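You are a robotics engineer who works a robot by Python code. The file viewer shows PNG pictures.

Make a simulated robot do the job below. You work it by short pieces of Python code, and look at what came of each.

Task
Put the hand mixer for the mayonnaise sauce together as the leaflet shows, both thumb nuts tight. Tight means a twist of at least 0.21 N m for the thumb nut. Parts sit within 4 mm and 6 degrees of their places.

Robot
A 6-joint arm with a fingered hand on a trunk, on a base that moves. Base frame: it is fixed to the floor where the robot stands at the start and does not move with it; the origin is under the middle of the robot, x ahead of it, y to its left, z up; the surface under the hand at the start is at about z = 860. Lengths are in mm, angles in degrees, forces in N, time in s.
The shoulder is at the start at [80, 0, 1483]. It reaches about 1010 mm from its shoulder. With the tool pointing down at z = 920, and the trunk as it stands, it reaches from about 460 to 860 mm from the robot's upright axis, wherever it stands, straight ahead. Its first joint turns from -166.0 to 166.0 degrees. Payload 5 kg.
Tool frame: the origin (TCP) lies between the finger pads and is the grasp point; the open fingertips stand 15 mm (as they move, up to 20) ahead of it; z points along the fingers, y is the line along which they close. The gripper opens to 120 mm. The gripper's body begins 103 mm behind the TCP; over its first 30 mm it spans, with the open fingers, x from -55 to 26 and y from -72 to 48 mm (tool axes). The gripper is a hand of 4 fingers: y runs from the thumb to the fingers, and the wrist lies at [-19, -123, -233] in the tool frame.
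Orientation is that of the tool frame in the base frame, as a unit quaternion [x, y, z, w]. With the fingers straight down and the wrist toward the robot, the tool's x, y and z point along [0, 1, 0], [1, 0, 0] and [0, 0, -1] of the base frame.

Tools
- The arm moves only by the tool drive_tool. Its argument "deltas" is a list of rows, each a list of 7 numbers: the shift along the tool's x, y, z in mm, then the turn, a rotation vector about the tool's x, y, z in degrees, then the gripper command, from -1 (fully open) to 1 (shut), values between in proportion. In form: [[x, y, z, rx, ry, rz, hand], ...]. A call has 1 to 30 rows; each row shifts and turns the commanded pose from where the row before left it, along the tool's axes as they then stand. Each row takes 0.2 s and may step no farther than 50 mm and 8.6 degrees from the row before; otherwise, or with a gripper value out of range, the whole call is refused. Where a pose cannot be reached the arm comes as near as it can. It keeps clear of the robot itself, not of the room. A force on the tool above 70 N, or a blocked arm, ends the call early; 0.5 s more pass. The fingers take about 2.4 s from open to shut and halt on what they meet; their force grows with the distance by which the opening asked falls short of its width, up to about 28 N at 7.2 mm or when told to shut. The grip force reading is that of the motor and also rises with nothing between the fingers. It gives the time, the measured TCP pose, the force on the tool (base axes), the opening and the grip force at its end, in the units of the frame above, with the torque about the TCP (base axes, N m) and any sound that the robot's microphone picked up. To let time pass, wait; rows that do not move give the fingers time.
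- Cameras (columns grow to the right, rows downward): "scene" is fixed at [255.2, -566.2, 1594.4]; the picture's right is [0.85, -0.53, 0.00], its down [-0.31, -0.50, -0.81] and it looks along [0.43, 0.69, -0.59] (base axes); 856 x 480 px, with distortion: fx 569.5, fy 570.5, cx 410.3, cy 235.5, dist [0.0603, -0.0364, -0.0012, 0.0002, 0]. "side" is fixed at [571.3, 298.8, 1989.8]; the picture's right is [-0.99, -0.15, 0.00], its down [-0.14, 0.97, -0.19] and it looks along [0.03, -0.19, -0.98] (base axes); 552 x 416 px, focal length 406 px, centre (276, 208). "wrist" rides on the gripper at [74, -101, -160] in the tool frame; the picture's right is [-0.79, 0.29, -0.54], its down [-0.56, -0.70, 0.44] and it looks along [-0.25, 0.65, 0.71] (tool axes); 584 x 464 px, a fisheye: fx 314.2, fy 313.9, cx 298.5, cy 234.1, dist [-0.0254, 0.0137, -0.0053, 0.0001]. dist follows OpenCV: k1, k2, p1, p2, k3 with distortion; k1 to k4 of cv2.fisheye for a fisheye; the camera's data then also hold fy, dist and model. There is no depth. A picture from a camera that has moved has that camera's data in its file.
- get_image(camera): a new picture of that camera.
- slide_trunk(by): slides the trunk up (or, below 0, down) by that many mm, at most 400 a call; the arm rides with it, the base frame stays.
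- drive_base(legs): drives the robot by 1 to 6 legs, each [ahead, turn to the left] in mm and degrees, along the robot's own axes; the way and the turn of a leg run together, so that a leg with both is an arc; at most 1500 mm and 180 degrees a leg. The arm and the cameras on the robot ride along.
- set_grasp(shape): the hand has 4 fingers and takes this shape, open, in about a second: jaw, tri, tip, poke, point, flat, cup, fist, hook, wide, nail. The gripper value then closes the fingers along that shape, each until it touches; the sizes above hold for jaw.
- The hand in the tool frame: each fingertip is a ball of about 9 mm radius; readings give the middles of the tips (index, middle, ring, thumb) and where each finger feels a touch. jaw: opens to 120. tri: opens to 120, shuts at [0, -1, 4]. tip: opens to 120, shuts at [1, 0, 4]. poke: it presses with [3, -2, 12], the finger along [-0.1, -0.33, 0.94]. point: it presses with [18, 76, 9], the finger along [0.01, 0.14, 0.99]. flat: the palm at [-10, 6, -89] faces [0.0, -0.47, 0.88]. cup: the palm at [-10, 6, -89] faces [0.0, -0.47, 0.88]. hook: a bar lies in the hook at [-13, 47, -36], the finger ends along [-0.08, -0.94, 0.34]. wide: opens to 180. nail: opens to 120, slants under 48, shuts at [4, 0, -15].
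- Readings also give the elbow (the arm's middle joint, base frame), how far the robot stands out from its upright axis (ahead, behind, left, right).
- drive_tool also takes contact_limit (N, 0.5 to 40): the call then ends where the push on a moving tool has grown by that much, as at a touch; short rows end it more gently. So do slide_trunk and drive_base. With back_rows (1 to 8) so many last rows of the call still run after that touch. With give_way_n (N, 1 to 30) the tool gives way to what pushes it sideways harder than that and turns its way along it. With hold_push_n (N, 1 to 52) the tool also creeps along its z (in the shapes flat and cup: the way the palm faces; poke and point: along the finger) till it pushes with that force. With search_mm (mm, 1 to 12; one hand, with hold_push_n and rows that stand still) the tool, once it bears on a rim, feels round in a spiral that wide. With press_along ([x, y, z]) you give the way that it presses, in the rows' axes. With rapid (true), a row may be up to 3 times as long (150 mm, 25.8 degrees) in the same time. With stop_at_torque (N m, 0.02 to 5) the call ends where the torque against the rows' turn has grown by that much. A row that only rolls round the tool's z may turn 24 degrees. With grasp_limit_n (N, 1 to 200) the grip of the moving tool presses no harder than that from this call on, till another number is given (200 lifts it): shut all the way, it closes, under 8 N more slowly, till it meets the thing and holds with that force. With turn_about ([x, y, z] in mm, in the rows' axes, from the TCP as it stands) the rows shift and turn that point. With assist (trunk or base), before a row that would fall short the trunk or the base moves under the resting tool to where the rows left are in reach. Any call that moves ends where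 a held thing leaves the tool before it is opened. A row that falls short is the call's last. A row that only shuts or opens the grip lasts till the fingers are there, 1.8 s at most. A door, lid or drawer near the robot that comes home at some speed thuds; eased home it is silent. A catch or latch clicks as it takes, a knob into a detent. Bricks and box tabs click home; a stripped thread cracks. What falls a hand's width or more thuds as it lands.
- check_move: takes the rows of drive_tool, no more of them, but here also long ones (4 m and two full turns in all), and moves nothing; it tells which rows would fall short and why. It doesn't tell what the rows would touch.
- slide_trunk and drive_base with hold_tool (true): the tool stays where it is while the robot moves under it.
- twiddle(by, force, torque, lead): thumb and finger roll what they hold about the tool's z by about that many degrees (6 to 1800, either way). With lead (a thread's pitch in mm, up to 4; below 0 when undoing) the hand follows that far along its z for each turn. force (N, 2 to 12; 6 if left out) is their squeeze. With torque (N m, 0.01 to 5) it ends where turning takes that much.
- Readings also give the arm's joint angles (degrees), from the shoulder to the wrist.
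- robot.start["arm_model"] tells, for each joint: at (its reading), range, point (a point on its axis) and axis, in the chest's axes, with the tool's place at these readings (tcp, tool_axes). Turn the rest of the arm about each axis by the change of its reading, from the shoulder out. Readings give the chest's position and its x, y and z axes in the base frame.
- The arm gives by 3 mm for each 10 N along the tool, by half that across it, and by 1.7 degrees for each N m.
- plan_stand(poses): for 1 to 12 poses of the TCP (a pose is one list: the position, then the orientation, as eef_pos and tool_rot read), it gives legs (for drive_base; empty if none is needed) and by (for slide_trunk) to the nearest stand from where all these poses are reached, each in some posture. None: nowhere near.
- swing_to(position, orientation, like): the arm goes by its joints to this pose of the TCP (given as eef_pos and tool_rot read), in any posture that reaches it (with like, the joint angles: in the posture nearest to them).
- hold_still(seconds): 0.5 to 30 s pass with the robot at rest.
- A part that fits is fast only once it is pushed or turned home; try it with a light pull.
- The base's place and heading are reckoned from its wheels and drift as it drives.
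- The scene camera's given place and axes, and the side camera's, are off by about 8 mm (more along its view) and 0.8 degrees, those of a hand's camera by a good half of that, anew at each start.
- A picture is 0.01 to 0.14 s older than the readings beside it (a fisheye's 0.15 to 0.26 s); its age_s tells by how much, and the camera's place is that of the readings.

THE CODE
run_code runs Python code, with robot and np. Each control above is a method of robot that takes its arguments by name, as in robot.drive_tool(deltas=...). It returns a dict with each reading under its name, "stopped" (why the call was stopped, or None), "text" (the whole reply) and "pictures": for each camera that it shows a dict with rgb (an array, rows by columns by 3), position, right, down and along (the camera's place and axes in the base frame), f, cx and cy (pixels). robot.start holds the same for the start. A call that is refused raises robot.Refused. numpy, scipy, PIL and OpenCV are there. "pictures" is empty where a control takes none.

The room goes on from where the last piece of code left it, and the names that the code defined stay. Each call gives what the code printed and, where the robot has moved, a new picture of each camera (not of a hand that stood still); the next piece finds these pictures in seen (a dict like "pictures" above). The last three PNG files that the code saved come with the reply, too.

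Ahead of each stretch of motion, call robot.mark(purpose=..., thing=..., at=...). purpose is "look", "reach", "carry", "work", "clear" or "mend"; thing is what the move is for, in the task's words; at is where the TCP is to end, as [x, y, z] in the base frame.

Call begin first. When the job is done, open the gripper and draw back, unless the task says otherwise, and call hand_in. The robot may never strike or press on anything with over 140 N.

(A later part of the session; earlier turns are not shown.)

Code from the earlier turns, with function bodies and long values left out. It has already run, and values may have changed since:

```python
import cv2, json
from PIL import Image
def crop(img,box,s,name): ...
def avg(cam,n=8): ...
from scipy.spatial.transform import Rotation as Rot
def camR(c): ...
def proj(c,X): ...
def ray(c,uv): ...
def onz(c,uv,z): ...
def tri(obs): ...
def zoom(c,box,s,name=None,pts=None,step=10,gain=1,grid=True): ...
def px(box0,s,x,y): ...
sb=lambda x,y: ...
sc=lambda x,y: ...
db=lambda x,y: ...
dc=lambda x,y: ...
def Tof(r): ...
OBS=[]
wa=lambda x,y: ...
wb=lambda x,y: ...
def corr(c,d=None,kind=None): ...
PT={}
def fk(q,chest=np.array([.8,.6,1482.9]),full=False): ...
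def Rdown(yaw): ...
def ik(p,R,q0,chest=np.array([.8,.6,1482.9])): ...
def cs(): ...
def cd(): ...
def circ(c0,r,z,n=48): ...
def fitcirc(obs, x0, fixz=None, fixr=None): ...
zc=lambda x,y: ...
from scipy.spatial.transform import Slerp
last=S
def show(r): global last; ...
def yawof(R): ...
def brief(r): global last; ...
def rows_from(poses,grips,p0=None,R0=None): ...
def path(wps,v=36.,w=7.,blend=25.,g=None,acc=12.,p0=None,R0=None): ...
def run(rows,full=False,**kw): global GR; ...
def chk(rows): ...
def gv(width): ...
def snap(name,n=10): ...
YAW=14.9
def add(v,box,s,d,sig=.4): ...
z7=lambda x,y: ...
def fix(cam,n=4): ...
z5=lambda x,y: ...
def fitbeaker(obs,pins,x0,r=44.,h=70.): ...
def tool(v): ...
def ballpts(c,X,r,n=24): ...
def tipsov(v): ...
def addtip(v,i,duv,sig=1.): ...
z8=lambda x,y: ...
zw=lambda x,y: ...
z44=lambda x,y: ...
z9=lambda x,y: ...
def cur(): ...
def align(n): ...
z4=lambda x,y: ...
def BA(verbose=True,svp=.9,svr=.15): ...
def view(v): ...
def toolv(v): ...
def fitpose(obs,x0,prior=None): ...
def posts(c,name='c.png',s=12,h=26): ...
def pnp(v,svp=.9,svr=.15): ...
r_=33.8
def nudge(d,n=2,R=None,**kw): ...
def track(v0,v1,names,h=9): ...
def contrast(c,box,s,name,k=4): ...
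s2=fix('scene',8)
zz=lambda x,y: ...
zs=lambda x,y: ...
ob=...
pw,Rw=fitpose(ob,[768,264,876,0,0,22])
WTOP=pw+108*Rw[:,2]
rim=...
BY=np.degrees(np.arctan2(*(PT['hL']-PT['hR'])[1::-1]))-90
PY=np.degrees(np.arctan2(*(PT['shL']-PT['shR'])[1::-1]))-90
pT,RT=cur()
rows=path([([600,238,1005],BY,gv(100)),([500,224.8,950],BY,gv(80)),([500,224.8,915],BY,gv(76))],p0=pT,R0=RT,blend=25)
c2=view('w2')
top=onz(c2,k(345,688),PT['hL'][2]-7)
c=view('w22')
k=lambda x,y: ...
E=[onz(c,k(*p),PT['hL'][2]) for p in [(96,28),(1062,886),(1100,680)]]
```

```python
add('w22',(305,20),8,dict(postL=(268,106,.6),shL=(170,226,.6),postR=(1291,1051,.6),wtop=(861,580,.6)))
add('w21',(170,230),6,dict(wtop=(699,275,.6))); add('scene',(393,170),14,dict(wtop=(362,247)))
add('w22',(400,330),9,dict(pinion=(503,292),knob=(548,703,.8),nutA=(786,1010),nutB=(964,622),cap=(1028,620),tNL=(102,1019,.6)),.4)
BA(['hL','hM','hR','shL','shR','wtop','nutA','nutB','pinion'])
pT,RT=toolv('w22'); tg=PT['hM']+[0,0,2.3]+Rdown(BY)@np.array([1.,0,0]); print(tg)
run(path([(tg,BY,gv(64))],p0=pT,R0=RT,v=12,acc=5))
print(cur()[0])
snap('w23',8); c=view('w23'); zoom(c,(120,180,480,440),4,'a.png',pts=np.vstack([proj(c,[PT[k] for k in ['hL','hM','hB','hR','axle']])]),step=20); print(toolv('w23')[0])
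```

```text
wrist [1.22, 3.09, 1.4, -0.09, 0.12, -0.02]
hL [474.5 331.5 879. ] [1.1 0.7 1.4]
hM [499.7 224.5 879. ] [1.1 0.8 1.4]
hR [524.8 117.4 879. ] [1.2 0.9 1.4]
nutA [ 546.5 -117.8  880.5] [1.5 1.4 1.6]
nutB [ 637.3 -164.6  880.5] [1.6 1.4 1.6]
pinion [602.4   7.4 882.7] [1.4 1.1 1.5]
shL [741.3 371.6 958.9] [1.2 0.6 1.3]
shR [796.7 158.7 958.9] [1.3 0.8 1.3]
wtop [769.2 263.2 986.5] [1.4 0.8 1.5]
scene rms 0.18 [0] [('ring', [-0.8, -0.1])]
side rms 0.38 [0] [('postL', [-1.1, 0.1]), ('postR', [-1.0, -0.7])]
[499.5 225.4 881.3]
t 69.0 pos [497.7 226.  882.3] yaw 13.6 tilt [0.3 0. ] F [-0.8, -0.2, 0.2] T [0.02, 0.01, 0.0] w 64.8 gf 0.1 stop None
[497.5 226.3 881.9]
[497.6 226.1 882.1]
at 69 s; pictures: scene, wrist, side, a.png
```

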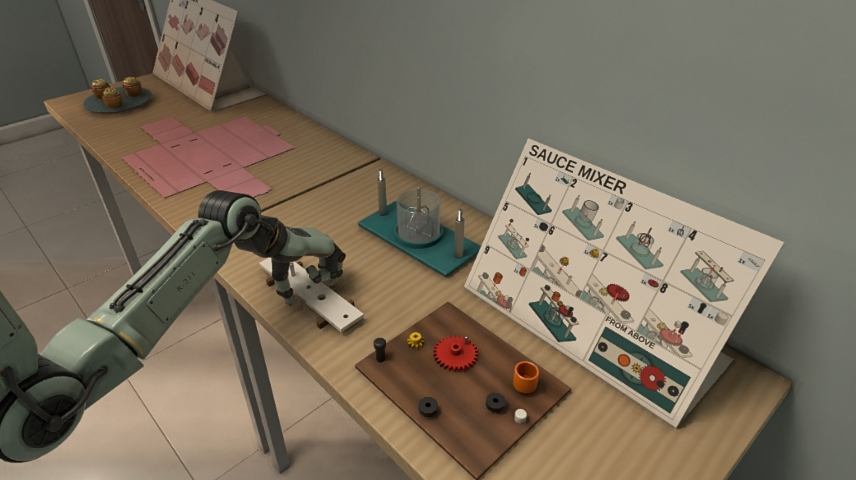

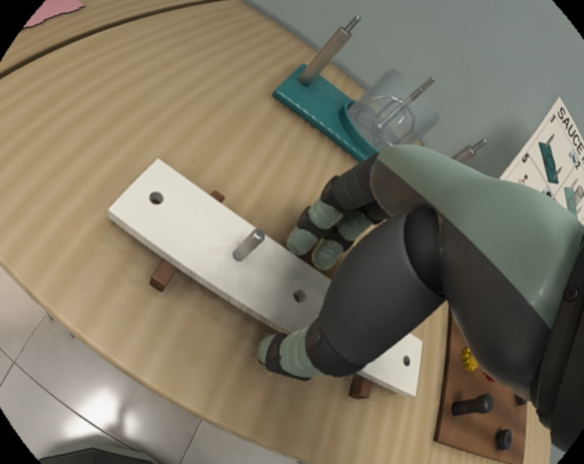

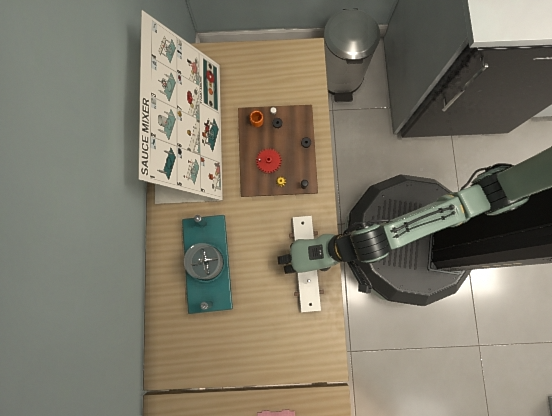

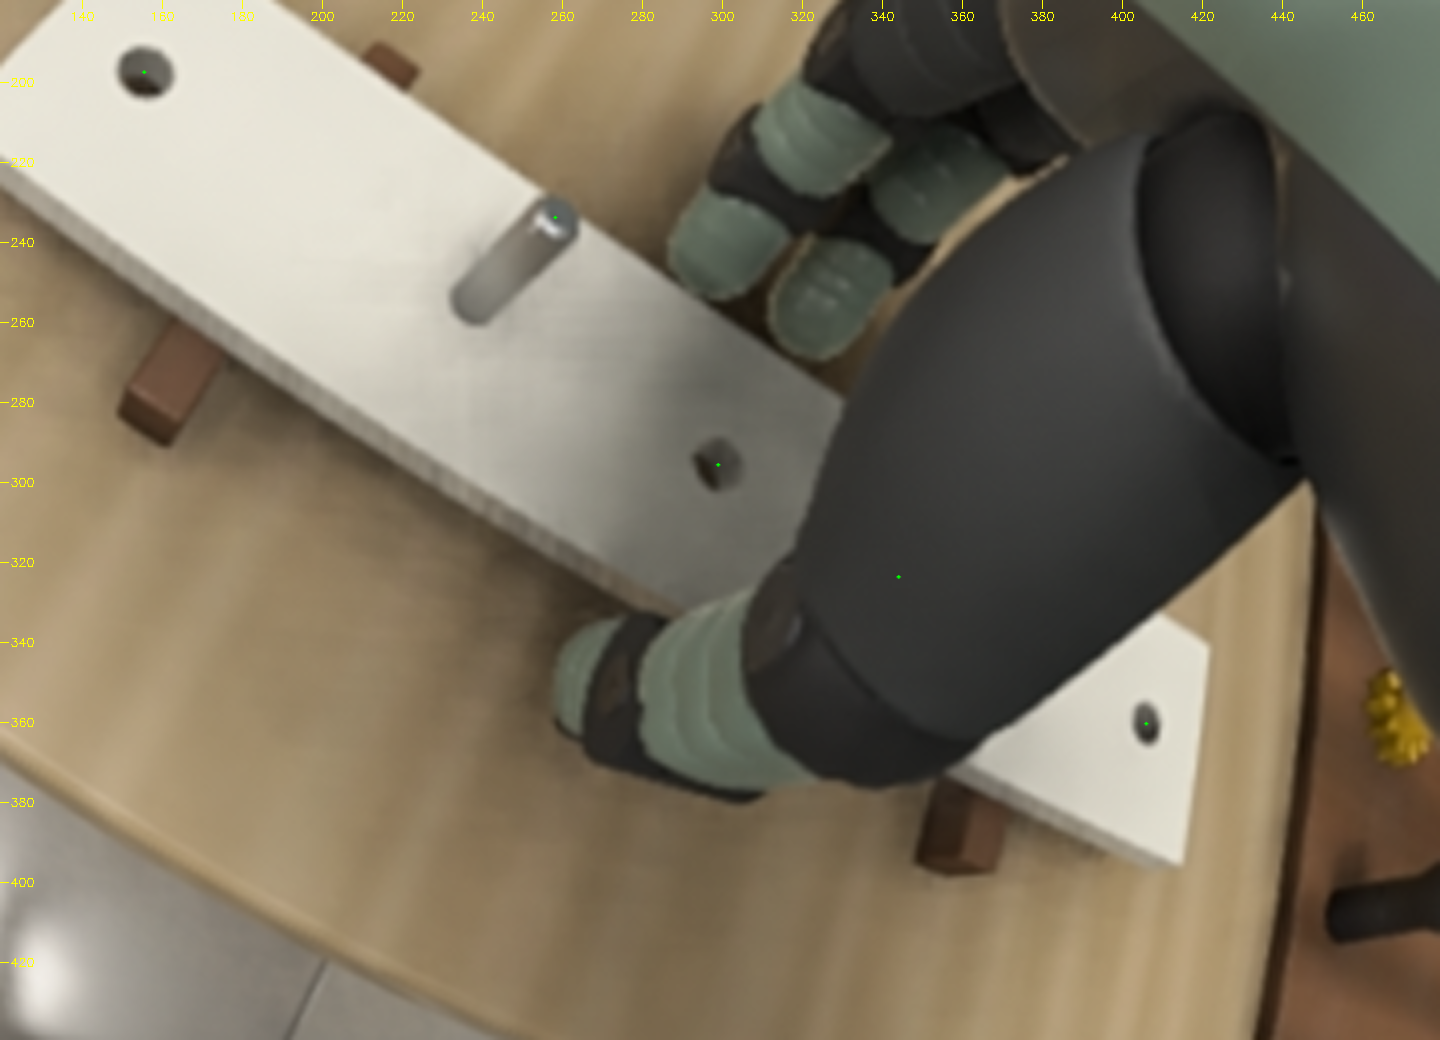

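```python
R=Tof(last)[1]
run([[*(R.T@np.array([1.5,0,-1.3])),0,0,0,gv(60)]])
run([[0,0,0,0,0,0,1]],grasp_limit_n=12,full=True)
robot.mark(purpose='carry',thing='bridge',at=[769,265,975])
run([[0,0,-d,0,0,0,1] for d in (2,3,4,4,3)]+[[0,0,0,0,0,0,1]]*2,full=True)
snap('w24',10); c=view('w24'); zoom(c,(120,160,480,440),4,'a.png',step=20); print(toolv('w24')[0])
s2=fix('scene',4); zoom(s2,(240,220,390,350),8,'b.png',gain=1.2)
```

```text
t 69.7 pos [499.3 227.5 879.8] yaw 13.6 tilt [0.3 0. ] F [0.5, 0.3, 0.7] T [-0.01, 0.03, -0.03] w 59.0 gf 0.0 stop None
clock: 70.8
eef_pos: [499.2, 227.5, 880.0]
tool_rot: [0.618, 0.786, 0.002, 0.002]
contact_force: [-0.5, 0.3, -0.3]
mean force: [0.1, -0.04, -0.12]
ft_torque: [-0.01, -0.03, 0.02]
gripper_width: 48.2
grip_force: 12.1
shape: tri
fingertips: [[10.9, 29.7, 3.4], [-10.6, 29.2, 5.3], [-32.2, -8.0, -66.3], [-0.2, -38.6, 2.4]]
touch: [[11.7, 23.4, 4.1], [-10.9, 23.0, 5.0], -, [-0.2, -28.6, 3.4]]
joint angles: [-30.5, -3.6, 0.0, 106.7, -11.0, -67.4, 17.7]
elbow: [92.1, 7.0, 1072.1]
joints allow a turn about the tool's z of: [90.0, -130.0]
trunk travel left (down, up): [-762.0, 78.0]
robot x, y, heading: [0.1, 0.4, 0.1]
stands out: [578.0, 296.0, 338.0, 338.0]
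chest position: [-0.1, -0.2, 1482.5]
chest axes: [[1.0, 0.0, 0.0], [0.0, 1.0, 0.0], [0.0, 0.0, 1.0]]
  yaw 13.65 z-axis [0.006, 0.001, -1.0]
clock: 72.3
eef_pos: [499.9, 227.5, 896.5]
tool_rot: [0.618, 0.786, 0.002, 0.002]
contact_force: [0.4, 0.2, -1.4]
mean force: [-0.17, -0.14, -1.29]
ft_torque: [0.02, 0.01, 0.0]
gripper_width: 44.8
grip_force: 11.6
shape: tri
fingertips: [[11.2, 30.0, 5.5], [-10.6, 29.2, 5.3], [-33.4, -4.9, -78.1], [-0.5, -35.5, 4.3]]
touch: [[10.7, 22.9, 5.2], [-10.8, 23.7, 4.2], -, [-0.7, -29.5, 3.9]]
joint angles: [-30.5, -3.2, 0.0, 109.2, -10.8, -70.3, 17.2]
elbow: [94.2, 9.2, 1071.3]
joints allow a turn about the tool's z of: [90.0, -120.0]
trunk travel left (down, up): [-762.0, 78.0]
robot x, y, heading: [0.1, 0.4, 0.1]
stands out: [578.0, 296.0, 338.0, 338.0]
chest position: [0.1, -0.1, 1482.5]
chest axes: [[1.0, 0.0, -0.0002], [0.0, 1.0, -0.0001], [0.0002, 0.0001, 1.0]]
  yaw 13.65 z-axis [0.006, 0.001, -1.0]
[499.7 227.6 896.4]
at 72 s; pictures: scene, wrist, side, a.png, b.png
```

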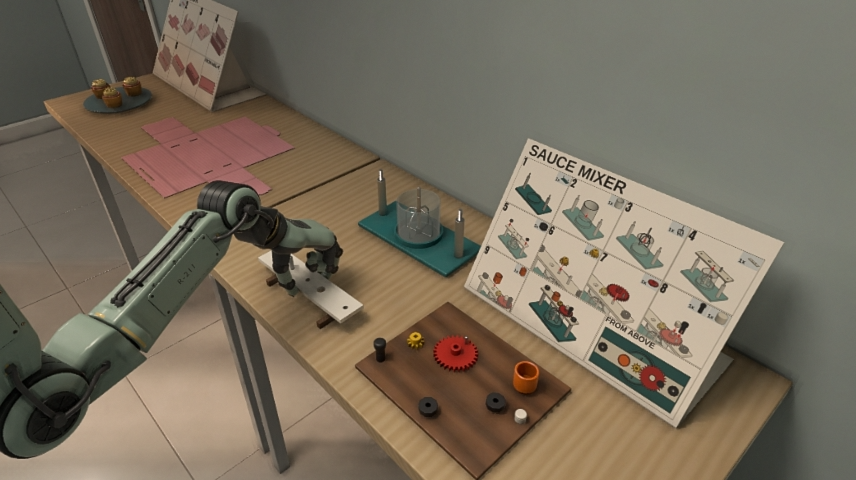

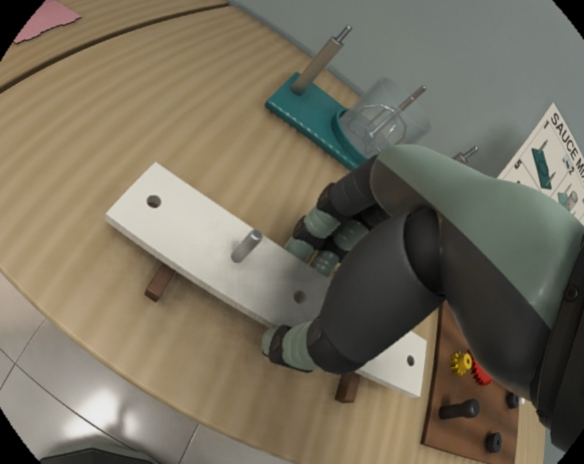

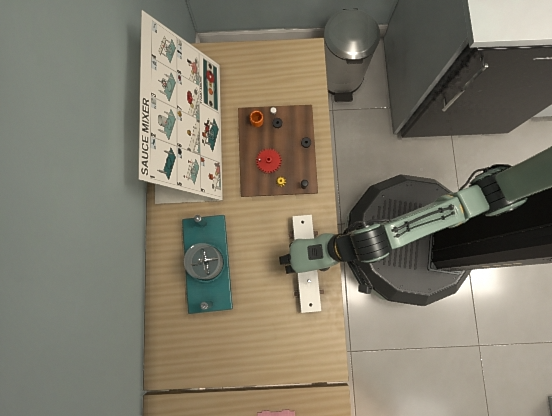

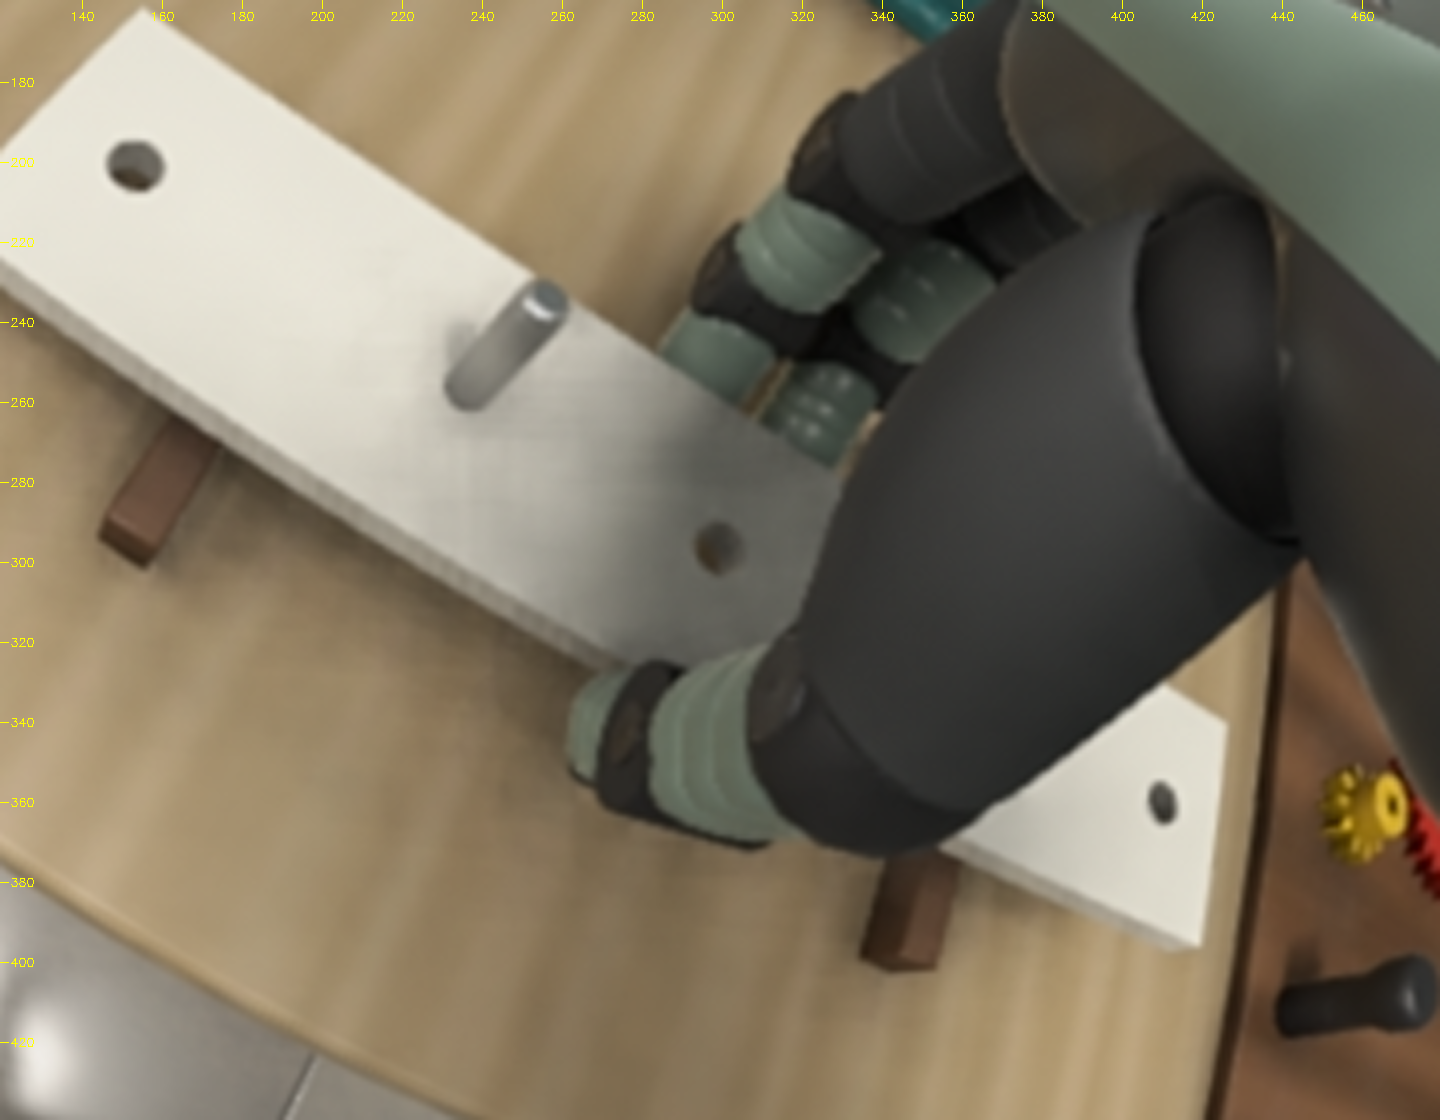

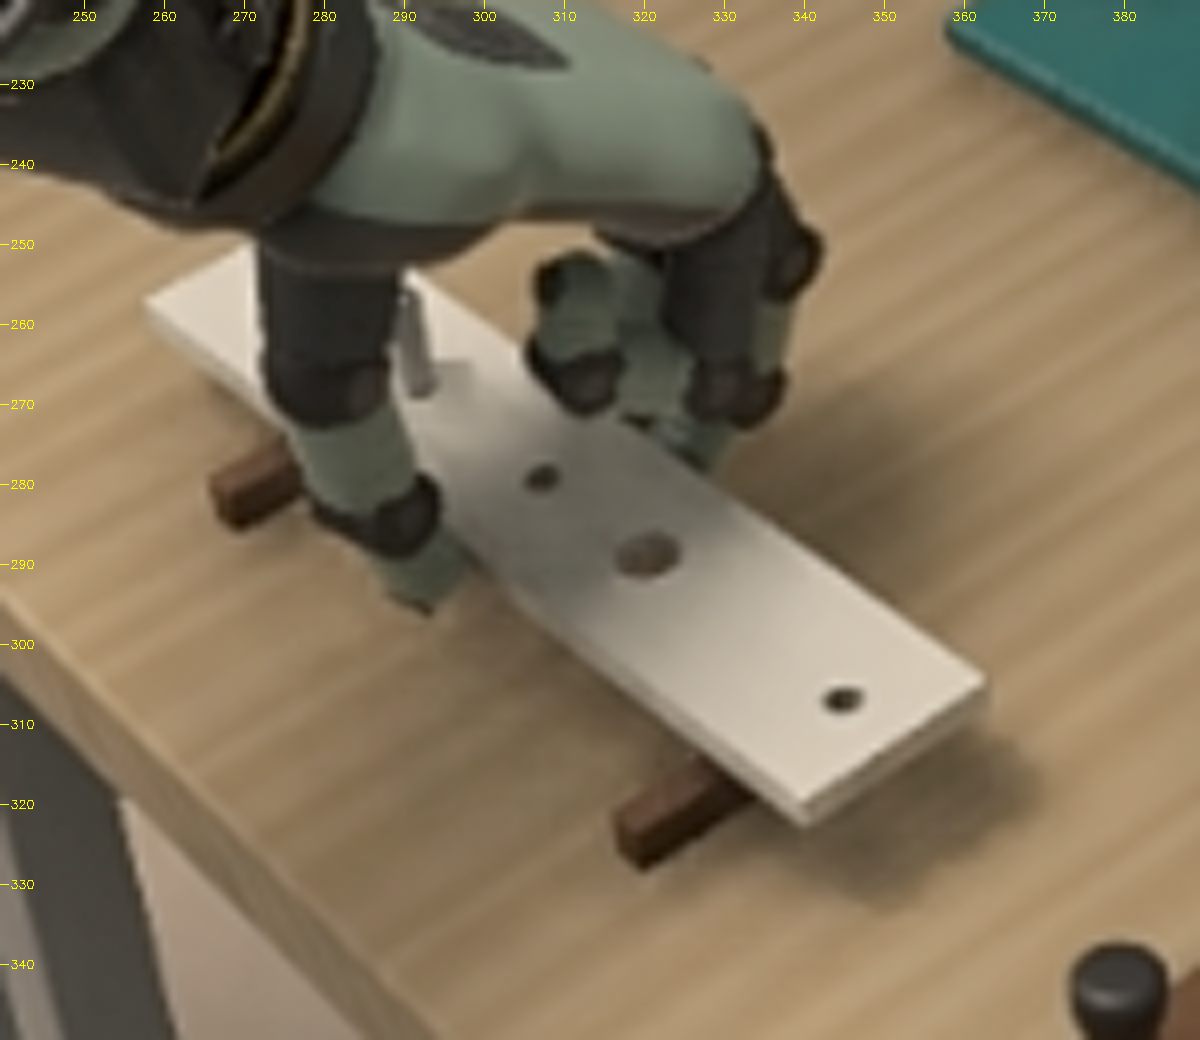

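```python
c=view('w24'); zz=lambda x,y:px((120,160),4,x,y); zs=lambda x,y:px((240,220),8,x,y)
def hole(c,uv,r):
    """outline-based centre of a dark hole on the white bridge"""
    g=cv2.cvtColor(c['rgb'],cv2.COLOR_RGB2GRAY).astype(np.float32); u=np.array(uv,float)
    for _ in range(2):
        P_=[]
        for a in np.linspace(0,2*np.pi,36,endpoint=False):
            t=np.arange(0.2*r,1.7*r,.1); q=u+np.outer(t,[np.cos(a),np.sin(a)])
            v=cv2.remap(g,q[:,0].astype(np.float32)[None],q[:,1].astype(np.float32)[None],cv2.INTER_CUBIC)[0]
            from scipy.ndimage import gaussian_filter1d
            d=gaussian_filter1d(v,5,order=1); P_.append(q[np.argmax(d)])
        e=cv2.fitEllipse(np.float32(P_)); u=np.array(e[0])
    return u,e[1]
hs={k:hole(c,zz(*p),r) for k,p,r in [('L',(136,165),7),('M',(720,548),6.5),('R',(1163,802),4.5)]}; print(hs)
ob=[(c,(0,110,0),hs['L'][0],.25),(c,(0,0,0),zz(720,548),.5),(c,(0,-110,0),hs['R'][0],.25),(c,(0,48,28.5),zz(547,298),.5),(c,(26,128,0),zz(144,8),.7),(c,(-26,-128,0),zz(1201,944),.6),(c,(26,-128,0),zz(1228,724),.6),
    (cs(),(0,0,0),zs(541,478),.5),(cs(),(0,-110,0),zs(842,699),.5),(cs(),(0,-40,0),zs(647,556),.5)]
pb,Rb=fitpose(ob,[500,225,895,0,0,13]); pT,RT=toolv('w24'); BP=(pb-pT)@RT; BR=RT.T@Rb; print('bridge in tool',BP)
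Rgoal=Rot.from_euler('z',PY,degrees=True).as_matrix(); R1=Rgoal@BR.T; MID=(PT['shL']+PT['shR'])/2
tg=np.r_[MID[:2],999.]-R1@BP; print(tg,np.degrees(R1[:2,2]),yawof(R1))
rows=path([([560,235,985],R1),([660,250,1018],R1),(tg+[0,0,16],R1),(tg,R1)],p0=pT,R0=RT,v=24,acc=4,blend=22); chk(rows); run(rows,full=True)
snap('w25',16); c=view('w25'); zoom(c,(100,150,460,420),4,'a.png',step=20,pts=proj(c,[PT[k] for k in ['postL','postR','wtop','bNL','bNR']])); print(toolv('w25')[0])
s2=fix('scene',8); zoom(s2,(355,140,495,260),10,'b.png',gain=1.2)
```

```text
{'L': (array([153.4, 201. ]), (12.445752143859863, 14.41267204284668)), 'M': (array([299.1, 296.5]), (11.67343521118164, 12.876436233520508)), 'R': (array([410.2, 360.2]), (6.71652889251709, 10.6499662399292))}
pose [500.6 225.6 894.6  -2.1   0.9  13.5] sd [0.2 0.1 0.3 0.2 0.5 0.1] res [ 0.4 -0.7  0.1 -0.   0.3 -0.4 -0.6  1.1 -0.7  0.6  0.7  0.7 -1.2 -0.1  0.1  0.4 -0.1 -0.1 -0.2  0. ]
bridge in tool [-2.2  0.4  1.8]
[ 768.   267.  1000.8] [1.  2.1] 14.877258817559794
every row is in reach
fingertips at the last pose, as now bent (base frame): [[795.0, 283.0, 996.0], [801.0, 262.0, 996.0], [771.0, 229.0, 1077.0], [734.0, 256.0, 996.0]]
clock: 76.6
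eef_pos: [769.9, 265.0, 1001.2]
tool_rot: [0.612, 0.791, 0.015, -0.004]
contact_force: [-0.2, -0.6, -0.7]
ft_torque: [-0.02, 0.0, -0.01]
gripper_width: 44.8
grip_force: 11.5
shape: tri
fingertips: [[11.2, 30.0, 5.5], [-10.7, 29.6, 3.4], [-33.4, -4.9, -78.1], [-0.5, -35.5, 4.3]]
touch: [[11.1, 23.7, 5.3], [-11.1, 23.5, 4.4], -, [-0.3, -28.9, 4.4]]
joint angles: [-20.0, 36.2, 0.0, 69.4, -2.5, -67.5, 6.2]
elbow: [335.2, 92.7, 1176.5]
joints allow a turn about the tool's z of: [70.0, -70.0]
trunk travel left (down, up): [-762.0, 78.0]
robot x, y, heading: [0.1, 0.4, 0.1]
stands out: [847.0, 296.0, 338.0, 338.0]
chest position: [0.2, -0.1, 1482.5]
chest axes: [[1.0, 0.0, -0.0002], [0.0, 1.0, -0.0002], [0.0002, 0.0002, 1.0]]
  yaw 14.53 z-axis [0.012, 0.029, -1.0]
[ 769.7  265.4 1000.9]
at 77 s; pictures: scene, wrist, side, a.png, b.png
```

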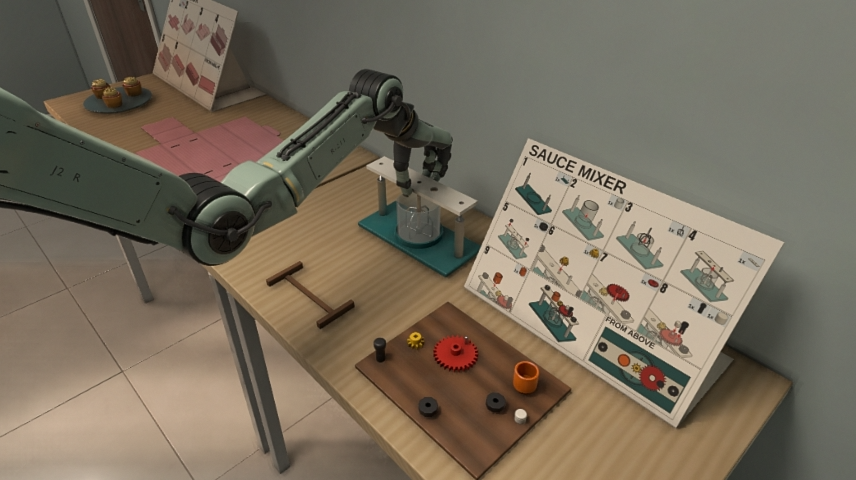

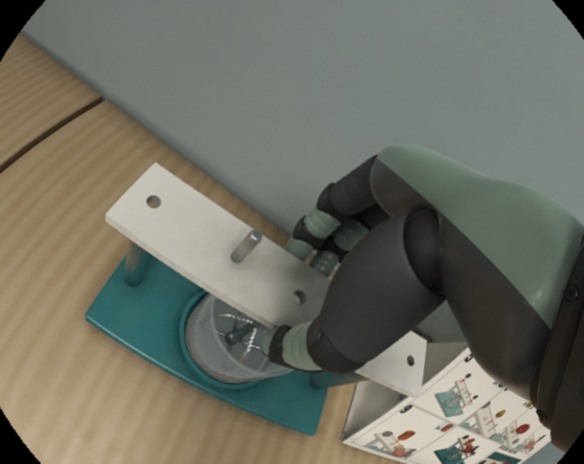

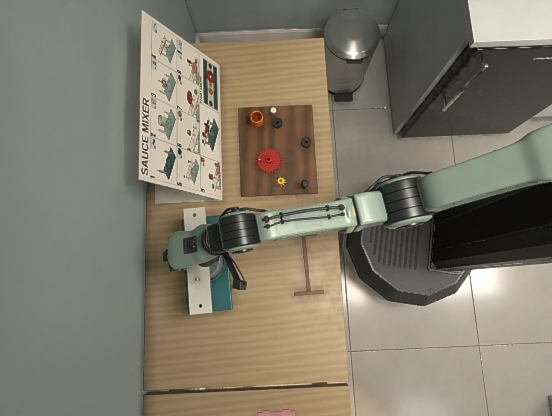

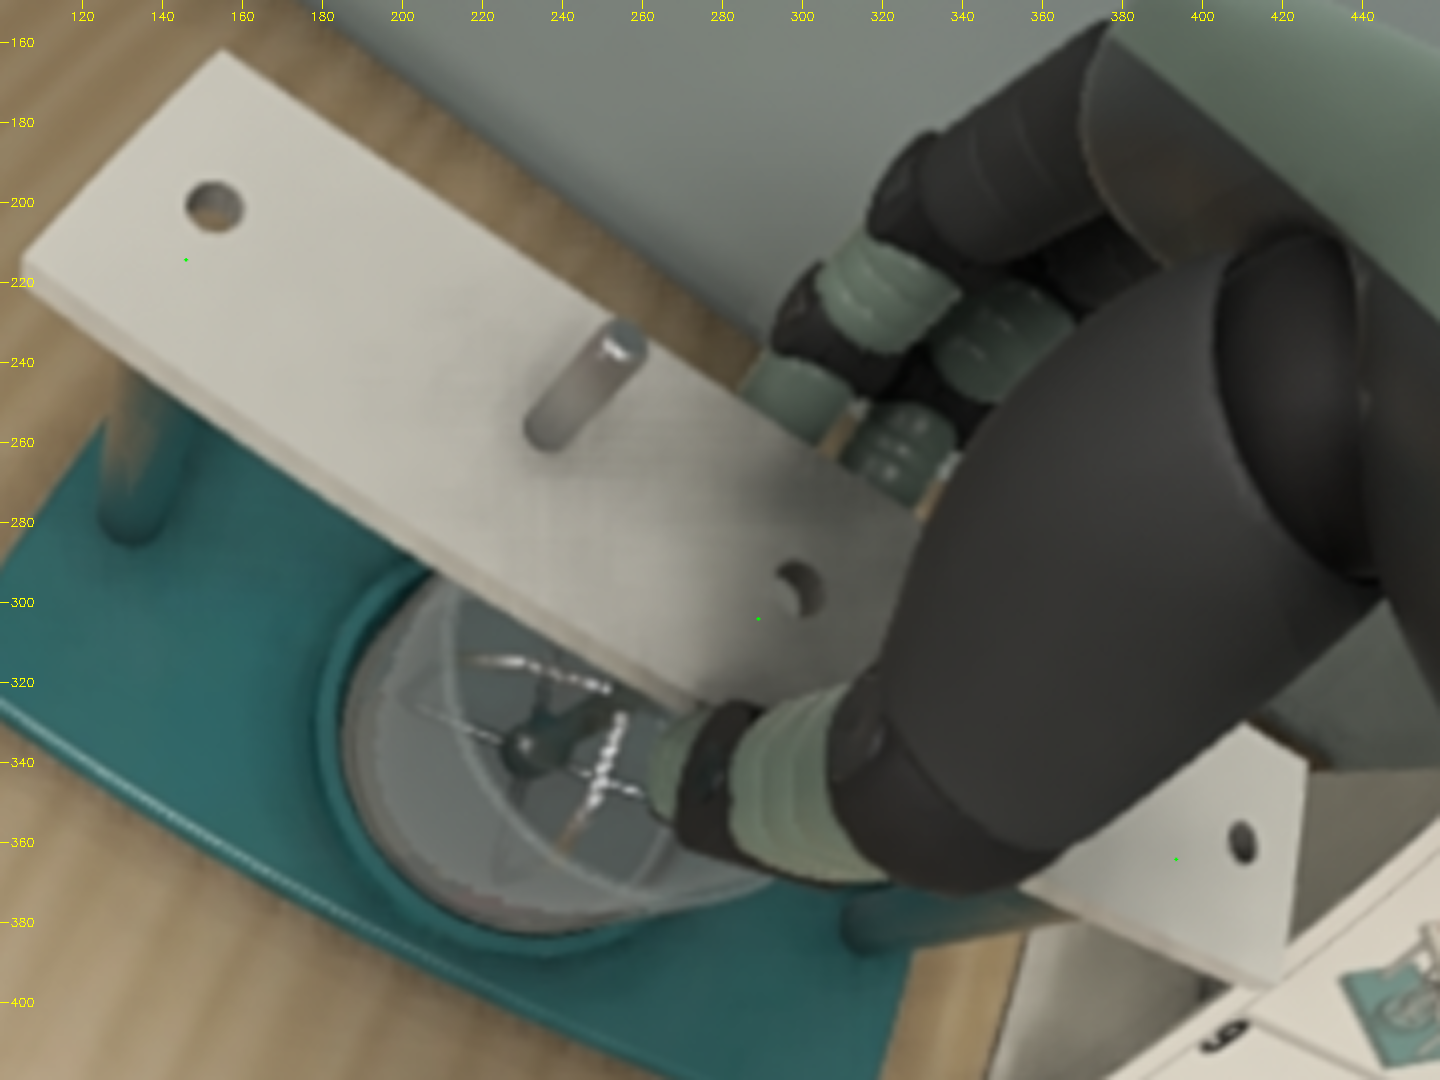

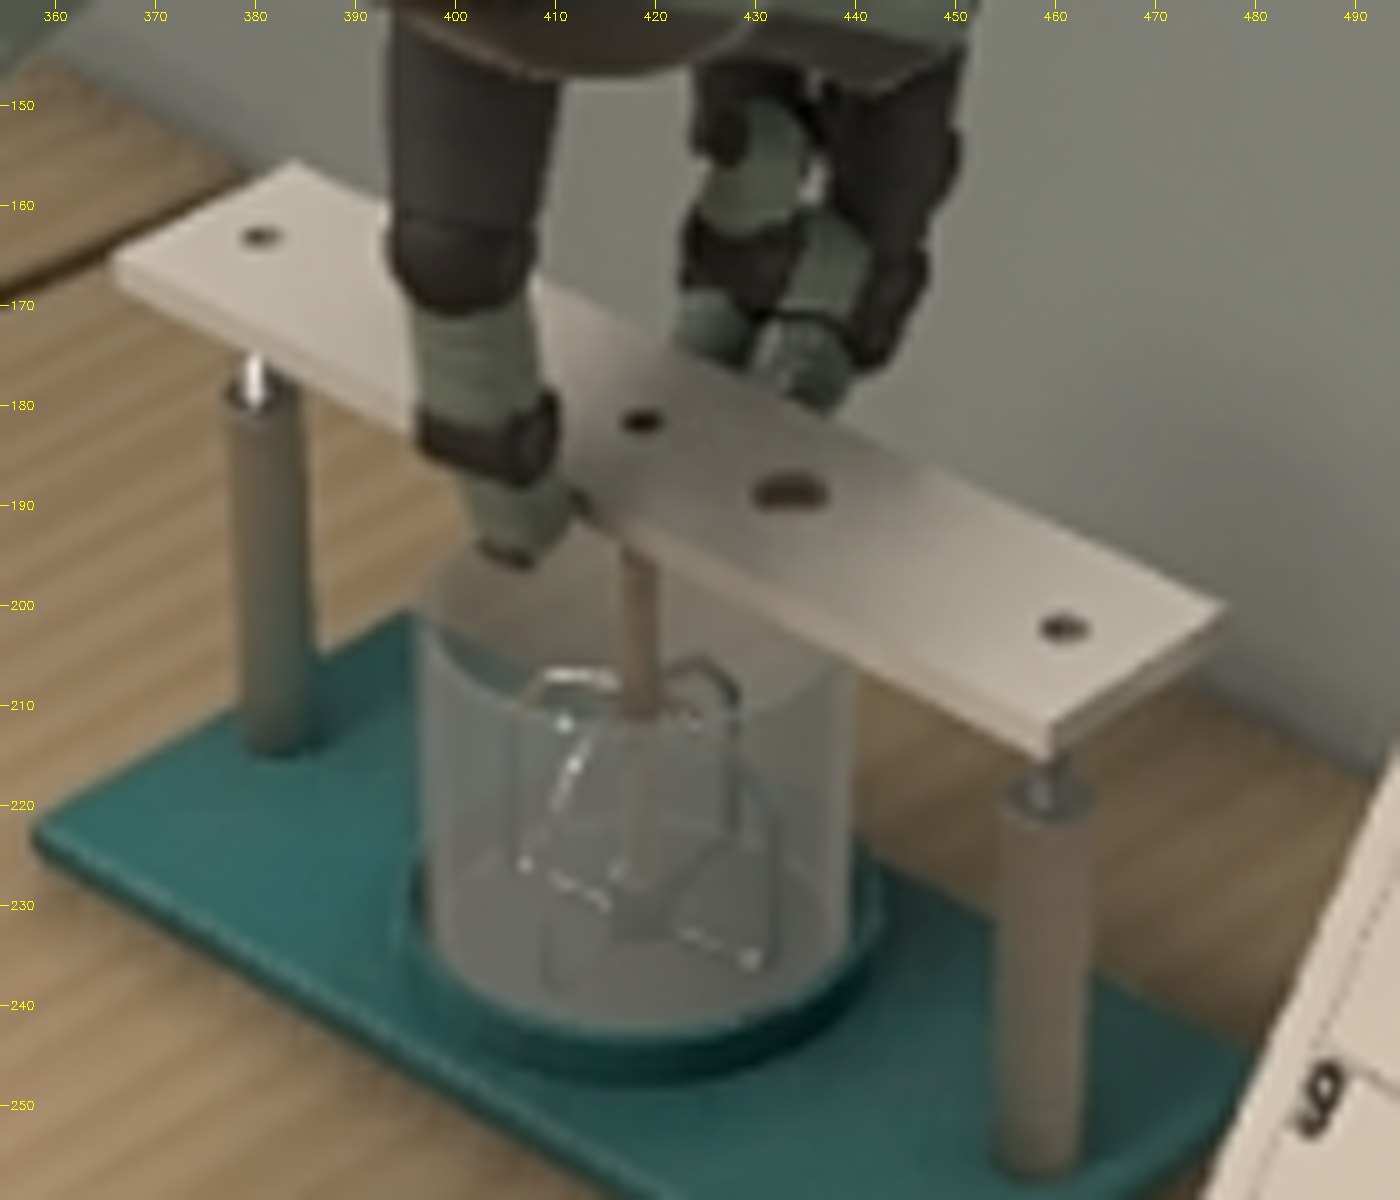

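```python
c18=view('w18')
LM={'f_bNL':((85,315),868.),'f_bNR':((321,435),868.),'f_footL':((134,279),868.),'f_footR':((319,385),868.),'f_leaf':((349,443),864.),'f_seam':((102,97),859.)}
for n,(uv,z) in LM.items(): PT[n]=onz(c18,uv,z); print(n,PT[n])
def track(v0,v1,names,h=9,sr=5,thr=.85):
    c0,c1=view(v0),view(v1); g0=cv2.cvtColor(c0['rgb'],cv2.COLOR_RGB2GRAY).astype(np.float32); g1=cv2.cvtColor(c1['rgb'],cv2.COLOR_RGB2GRAY).astype(np.float32)
    for n in names:
        X=PT[n]; u0=proj(c0,X)[0]; u1=proj(c1,X)[0]
        k=4; gx,gy=np.meshgrid(np.arange(-h*k,h*k+1)/k,np.arange(-h*k,h*k+1)/k)
        q=proj(c0,onz(c1,np.c_[gx.ravel(),gy.ravel()]+u1,X[2])).astype(np.float32)
        t=cv2.remap(g0,q[:,0].reshape(gx.shape),q[:,1].reshape(gx.shape),cv2.INTER_CUBIC)
        H=h+sr; gx,gy=np.meshgrid(np.arange(-H*k,H*k+1)/k,np.arange(-H*k,H*k+1)/k)
        w=cv2.remap(g1,(gx+u1[0]).astype(np.float32),(gy+u1[1]).astype(np.float32),cv2.INTER_CUBIC)
        m=cv2.matchTemplate(w,t,cv2.TM_CCOEFF_NORMED); _,mx,_,l=cv2.minMaxLoc(m)
        OBS[:]=[q for q in OBS if not(q[0]==v1 and q[1]==n)]
        print(n,'%.2f'%mx,np.array(l)/k-sr,end='; ')
        if mx>thr: OBS.append((v1,n,u1+np.array(l)/k-sr,.35))
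    print(); return pnp(v1)
c=track('w18','w25',list(LM))
zz=lambda x,y:px((100,150),4,x,y); zs=lambda x,y:px((355,140),10,x,y)
hs={k:hole(c,zz(*p),r) for k,p,r in [('L',(215,206),7),('R',(1243,842),4.5)]}; print(hs)
ob=[(c,(0,110,0),hs['L'][0],.25),(c,(0,0,0),zz(799,588),.6),(c,(0,-110,0),hs['R'][0],.25),(c,(0,48,28.5),zz(626,338),.5),(c,(26,128,0),zz(223,48),.7),(c,(-26,128,0),zz(21,259),.7),(c,(26,-128,0),zz(1308,764),.6)]
obs_=[(cs(),(0,110,0),zs(261,236),.3),(cs(),(0,0,0),zs(643,421),.3),(cs(),(0,-110,0),zs(1064,628),.3),(cs(),(0,-40,0),zs(791,493),.4)]
for o in (ob,ob+obs_):
    pb,Rb=fitpose(o,[769,265,999,0,0,14]); print('L',pb+Rb@[0,110,0]-PT['postL'],'R',pb+Rb@[0,-110,0]-PT['postR'],'M',pb-PT['wtop'])
sd_=fix('side',8); zoom(sd_,(170,195,240,325),9,'a.png',pts=proj(sd_,[pb+Rb@[0,110,0],pb+Rb@[0,-110,0]]))
print(proj(cs(),[PT['postL'],PT['postR'],PT['shL'],PT['shR']]),[o[2] for o in OBS if o[0]=='scene' and o[1] in('postL','postR','shL','shR')])
```

```text
f_bNL [681.1 372.7 868. ]
f_bNR [748.1 126.6 868. ]
f_footL [740.2 368.8 868. ]
f_footR [794.9 158.4 868. ]
f_leaf [760.9  84.6 864. ]
f_seam [864.  612.5 859. ]
f_bNL 0.99 [0.8 0.8]; f_bNR 1.00 [ 0.  -0.5]; f_footL 0.98 [0.2 1. ]; f_footR 0.89 [-0.5  1.2]; f_leaf 0.98 [ 0.  -0.2]; f_seam 0.99 [0.  1.2]; 
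w25 [0.75, -0.58, -1.12, -0.05, -0.02, -0.07] [-0.4  0.3 -0.3  1.8  0.3 -0.2  1.  -2.7 -0.5  0.9 -0.1 -0.2]
{'L': (array([153.2, 201.4]), (12.602364540100098, 14.51278305053711)), 'R': (array([410.2, 360.2]), (6.740099906921387, 10.702607154846191))}
pose [ 770.3  264.  1000.4   -0.4    0.2   14.3] sd [0.2 0.2 0.3 0.2 0.6 0.1] res [ 0.1 -0.5  0.4  0.3  0.6 -0.3 -0.7  1.7 -0.8  1.1  0.6 -1.7 -1.  -0.2]
L [ 1.7 -1.  16.7] R [ 0.8 -1.3 17.9] M [ 1.   0.7 13.9]
pose [ 770.4  263.9 1000.1   -0.4    0.2   14.3] sd [0.2 0.1 0.2 0.2 0.6 0.1] res [ 0.7  0.3  0.2  0.4 -0.4 -0.2 -0.6  2.  -0.6  1.4  0.9 -1.5 -1.4 -0.1  0.8 -1.3 -0.6 -1.5 -0.4 -2.1 -0.5 -1.1]
L [ 1.9 -1.  16.4] R [ 1.  -1.4 17.6] M [ 1.2  0.7 13.5]
[[380.2 169.6]
 [459.6 209.2]
 [380.7 179.4]
 [459.1 219.6]] [array([380.3, 169.8]), array([380.6, 179.3]), array([459.3, 209.3]), array([459.3, 219.5])]
at 77 s; pictures: a.png
```

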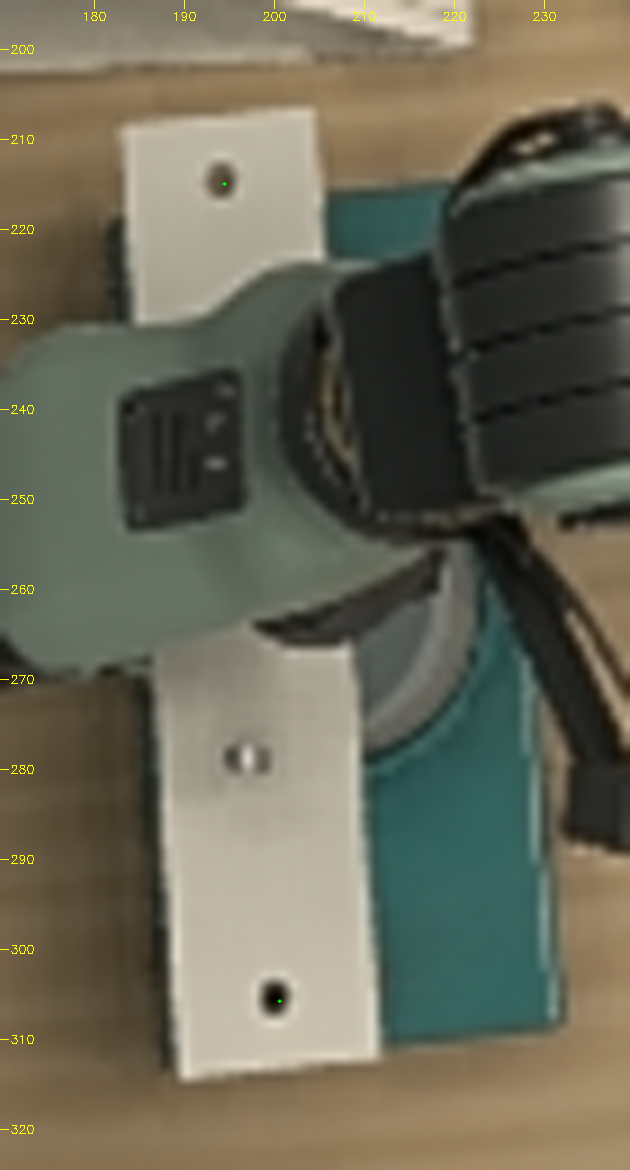

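```python
pT,RT=toolv('w25'); BP=(pb-pT)@RT; BR=RT.T@Rb
def bridge_err(v):
    p,R=toolv(v); o=p+R@BP; Rr=R@BR
    print('L',o+Rr@[0,110,0]-PT['postL'],'R',o+Rr@[0,-110,0]-PT['postR'],'M',o-PT['wtop']); return o,Rr
R1=Rot.from_euler('z',PY,degrees=True).as_matrix()@BR.T
tg=np.array([769.0,264.9,996.])-R1@BP
rows=rows_from([((pT+tg)/2,Slerp([0,1],Rot.from_matrix([RT,R1]))([.5]).as_matrix()[0]),(tg,R1)],[1,1],pT,RT); print(np.array(rows))
run(rows)
snap('w26',12); c=track('w18','w26',['f_bNL','f_bNR','f_footL','f_leaf','f_seam']); bridge_err('w26')
print(hole(c,hs['L'][0],7),hole(c,hs['R'][0],4.5))
```

```text
[[ 0.6 -0.6  2.  -0.2  0.1 -0.2  1. ]
 [ 0.6 -0.6  2.  -0.2  0.1 -0.2  1. ]]
t 77.5 pos [767.9 265.7 996.9] yaw 15.0 tilt [1.  2.1] F [0.2, 0.3, -1.5] T [0.01, -0.02, -0.02] w 45.5 gf 12.1 stop None
f_bNL 0.99 [ 0.2 -0.5]; f_bNR 0.99 [ 1.2 -0.2]; f_footL 0.99 [ 0.5 -0.5]; f_leaf 0.99 [ 1.2 -0.2]; f_seam 0.99 [ 0.5 -0.5]; 
w26 [-0.51, 0.73, 0.71, 0.02, 0.08, -0.05] [ 0.5  0.2 -0.4  0.   0.2 -0.1 -0.3  0.  -0.3 -0.1]
L [-0.7 -1.3 10.6] R [-0.1 -1.3 10.3] M [-0.7  0.6  7. ]
(array([152.1, 202. ]), (12.594917297363281, 14.867989540100098)) (array([408.8, 358.2]), (6.4191765785217285, 10.560060501098633))
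at 77 s; pictures: scene, wrist, side
```

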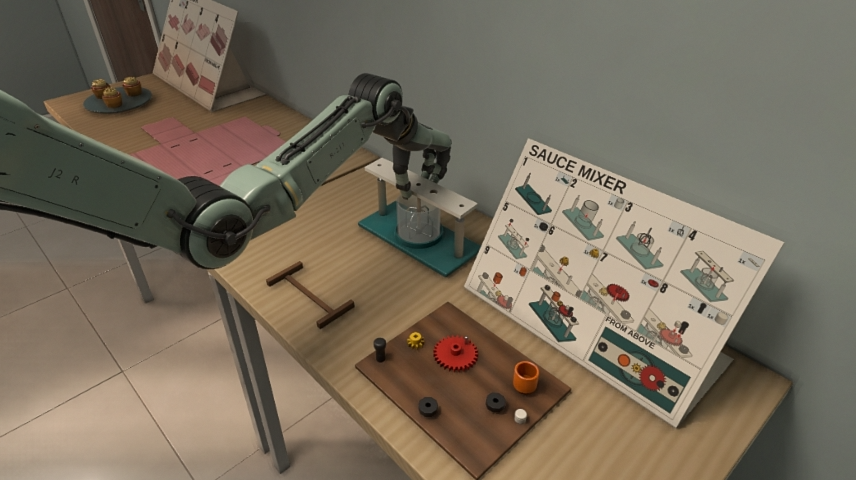

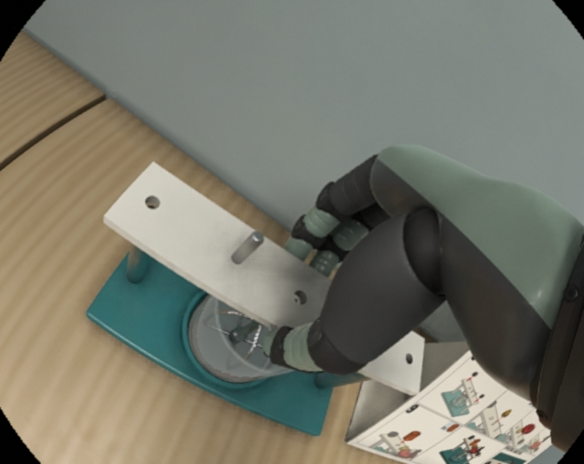

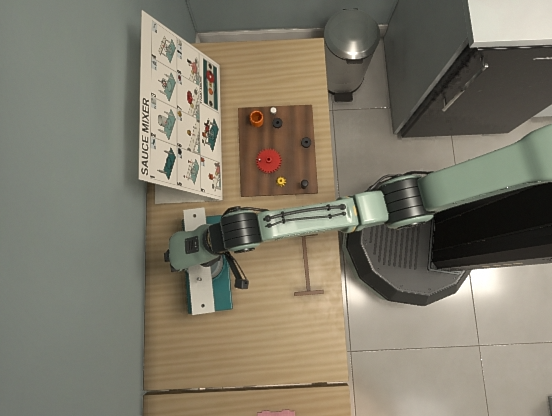

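```python
zoom(c,(100,150,460,420),4,'a.png',step=20,pts=proj(c,[PT[k] for k in ['postL','postR','wtop']]))
s2=fix('scene',8); zoom(s2,(355,140,495,260),10,'b.png',gain=1.2)
def holes3(c,name='c.png',pts=None):
    Image.fromarray(np.hstack([zoom(c,(u-17,v-17,u+17,v+17),14,gain=1.5,step=5,pts=pts) for u,v in [(152,202),(299,297),(409,359)]])).save(name)
holes3(c,pts=proj(c,[PT[k] for k in ['postL','postR','wtop']]))
```

```text
at 77 s; pictures: a.png, b.png, c.png
```

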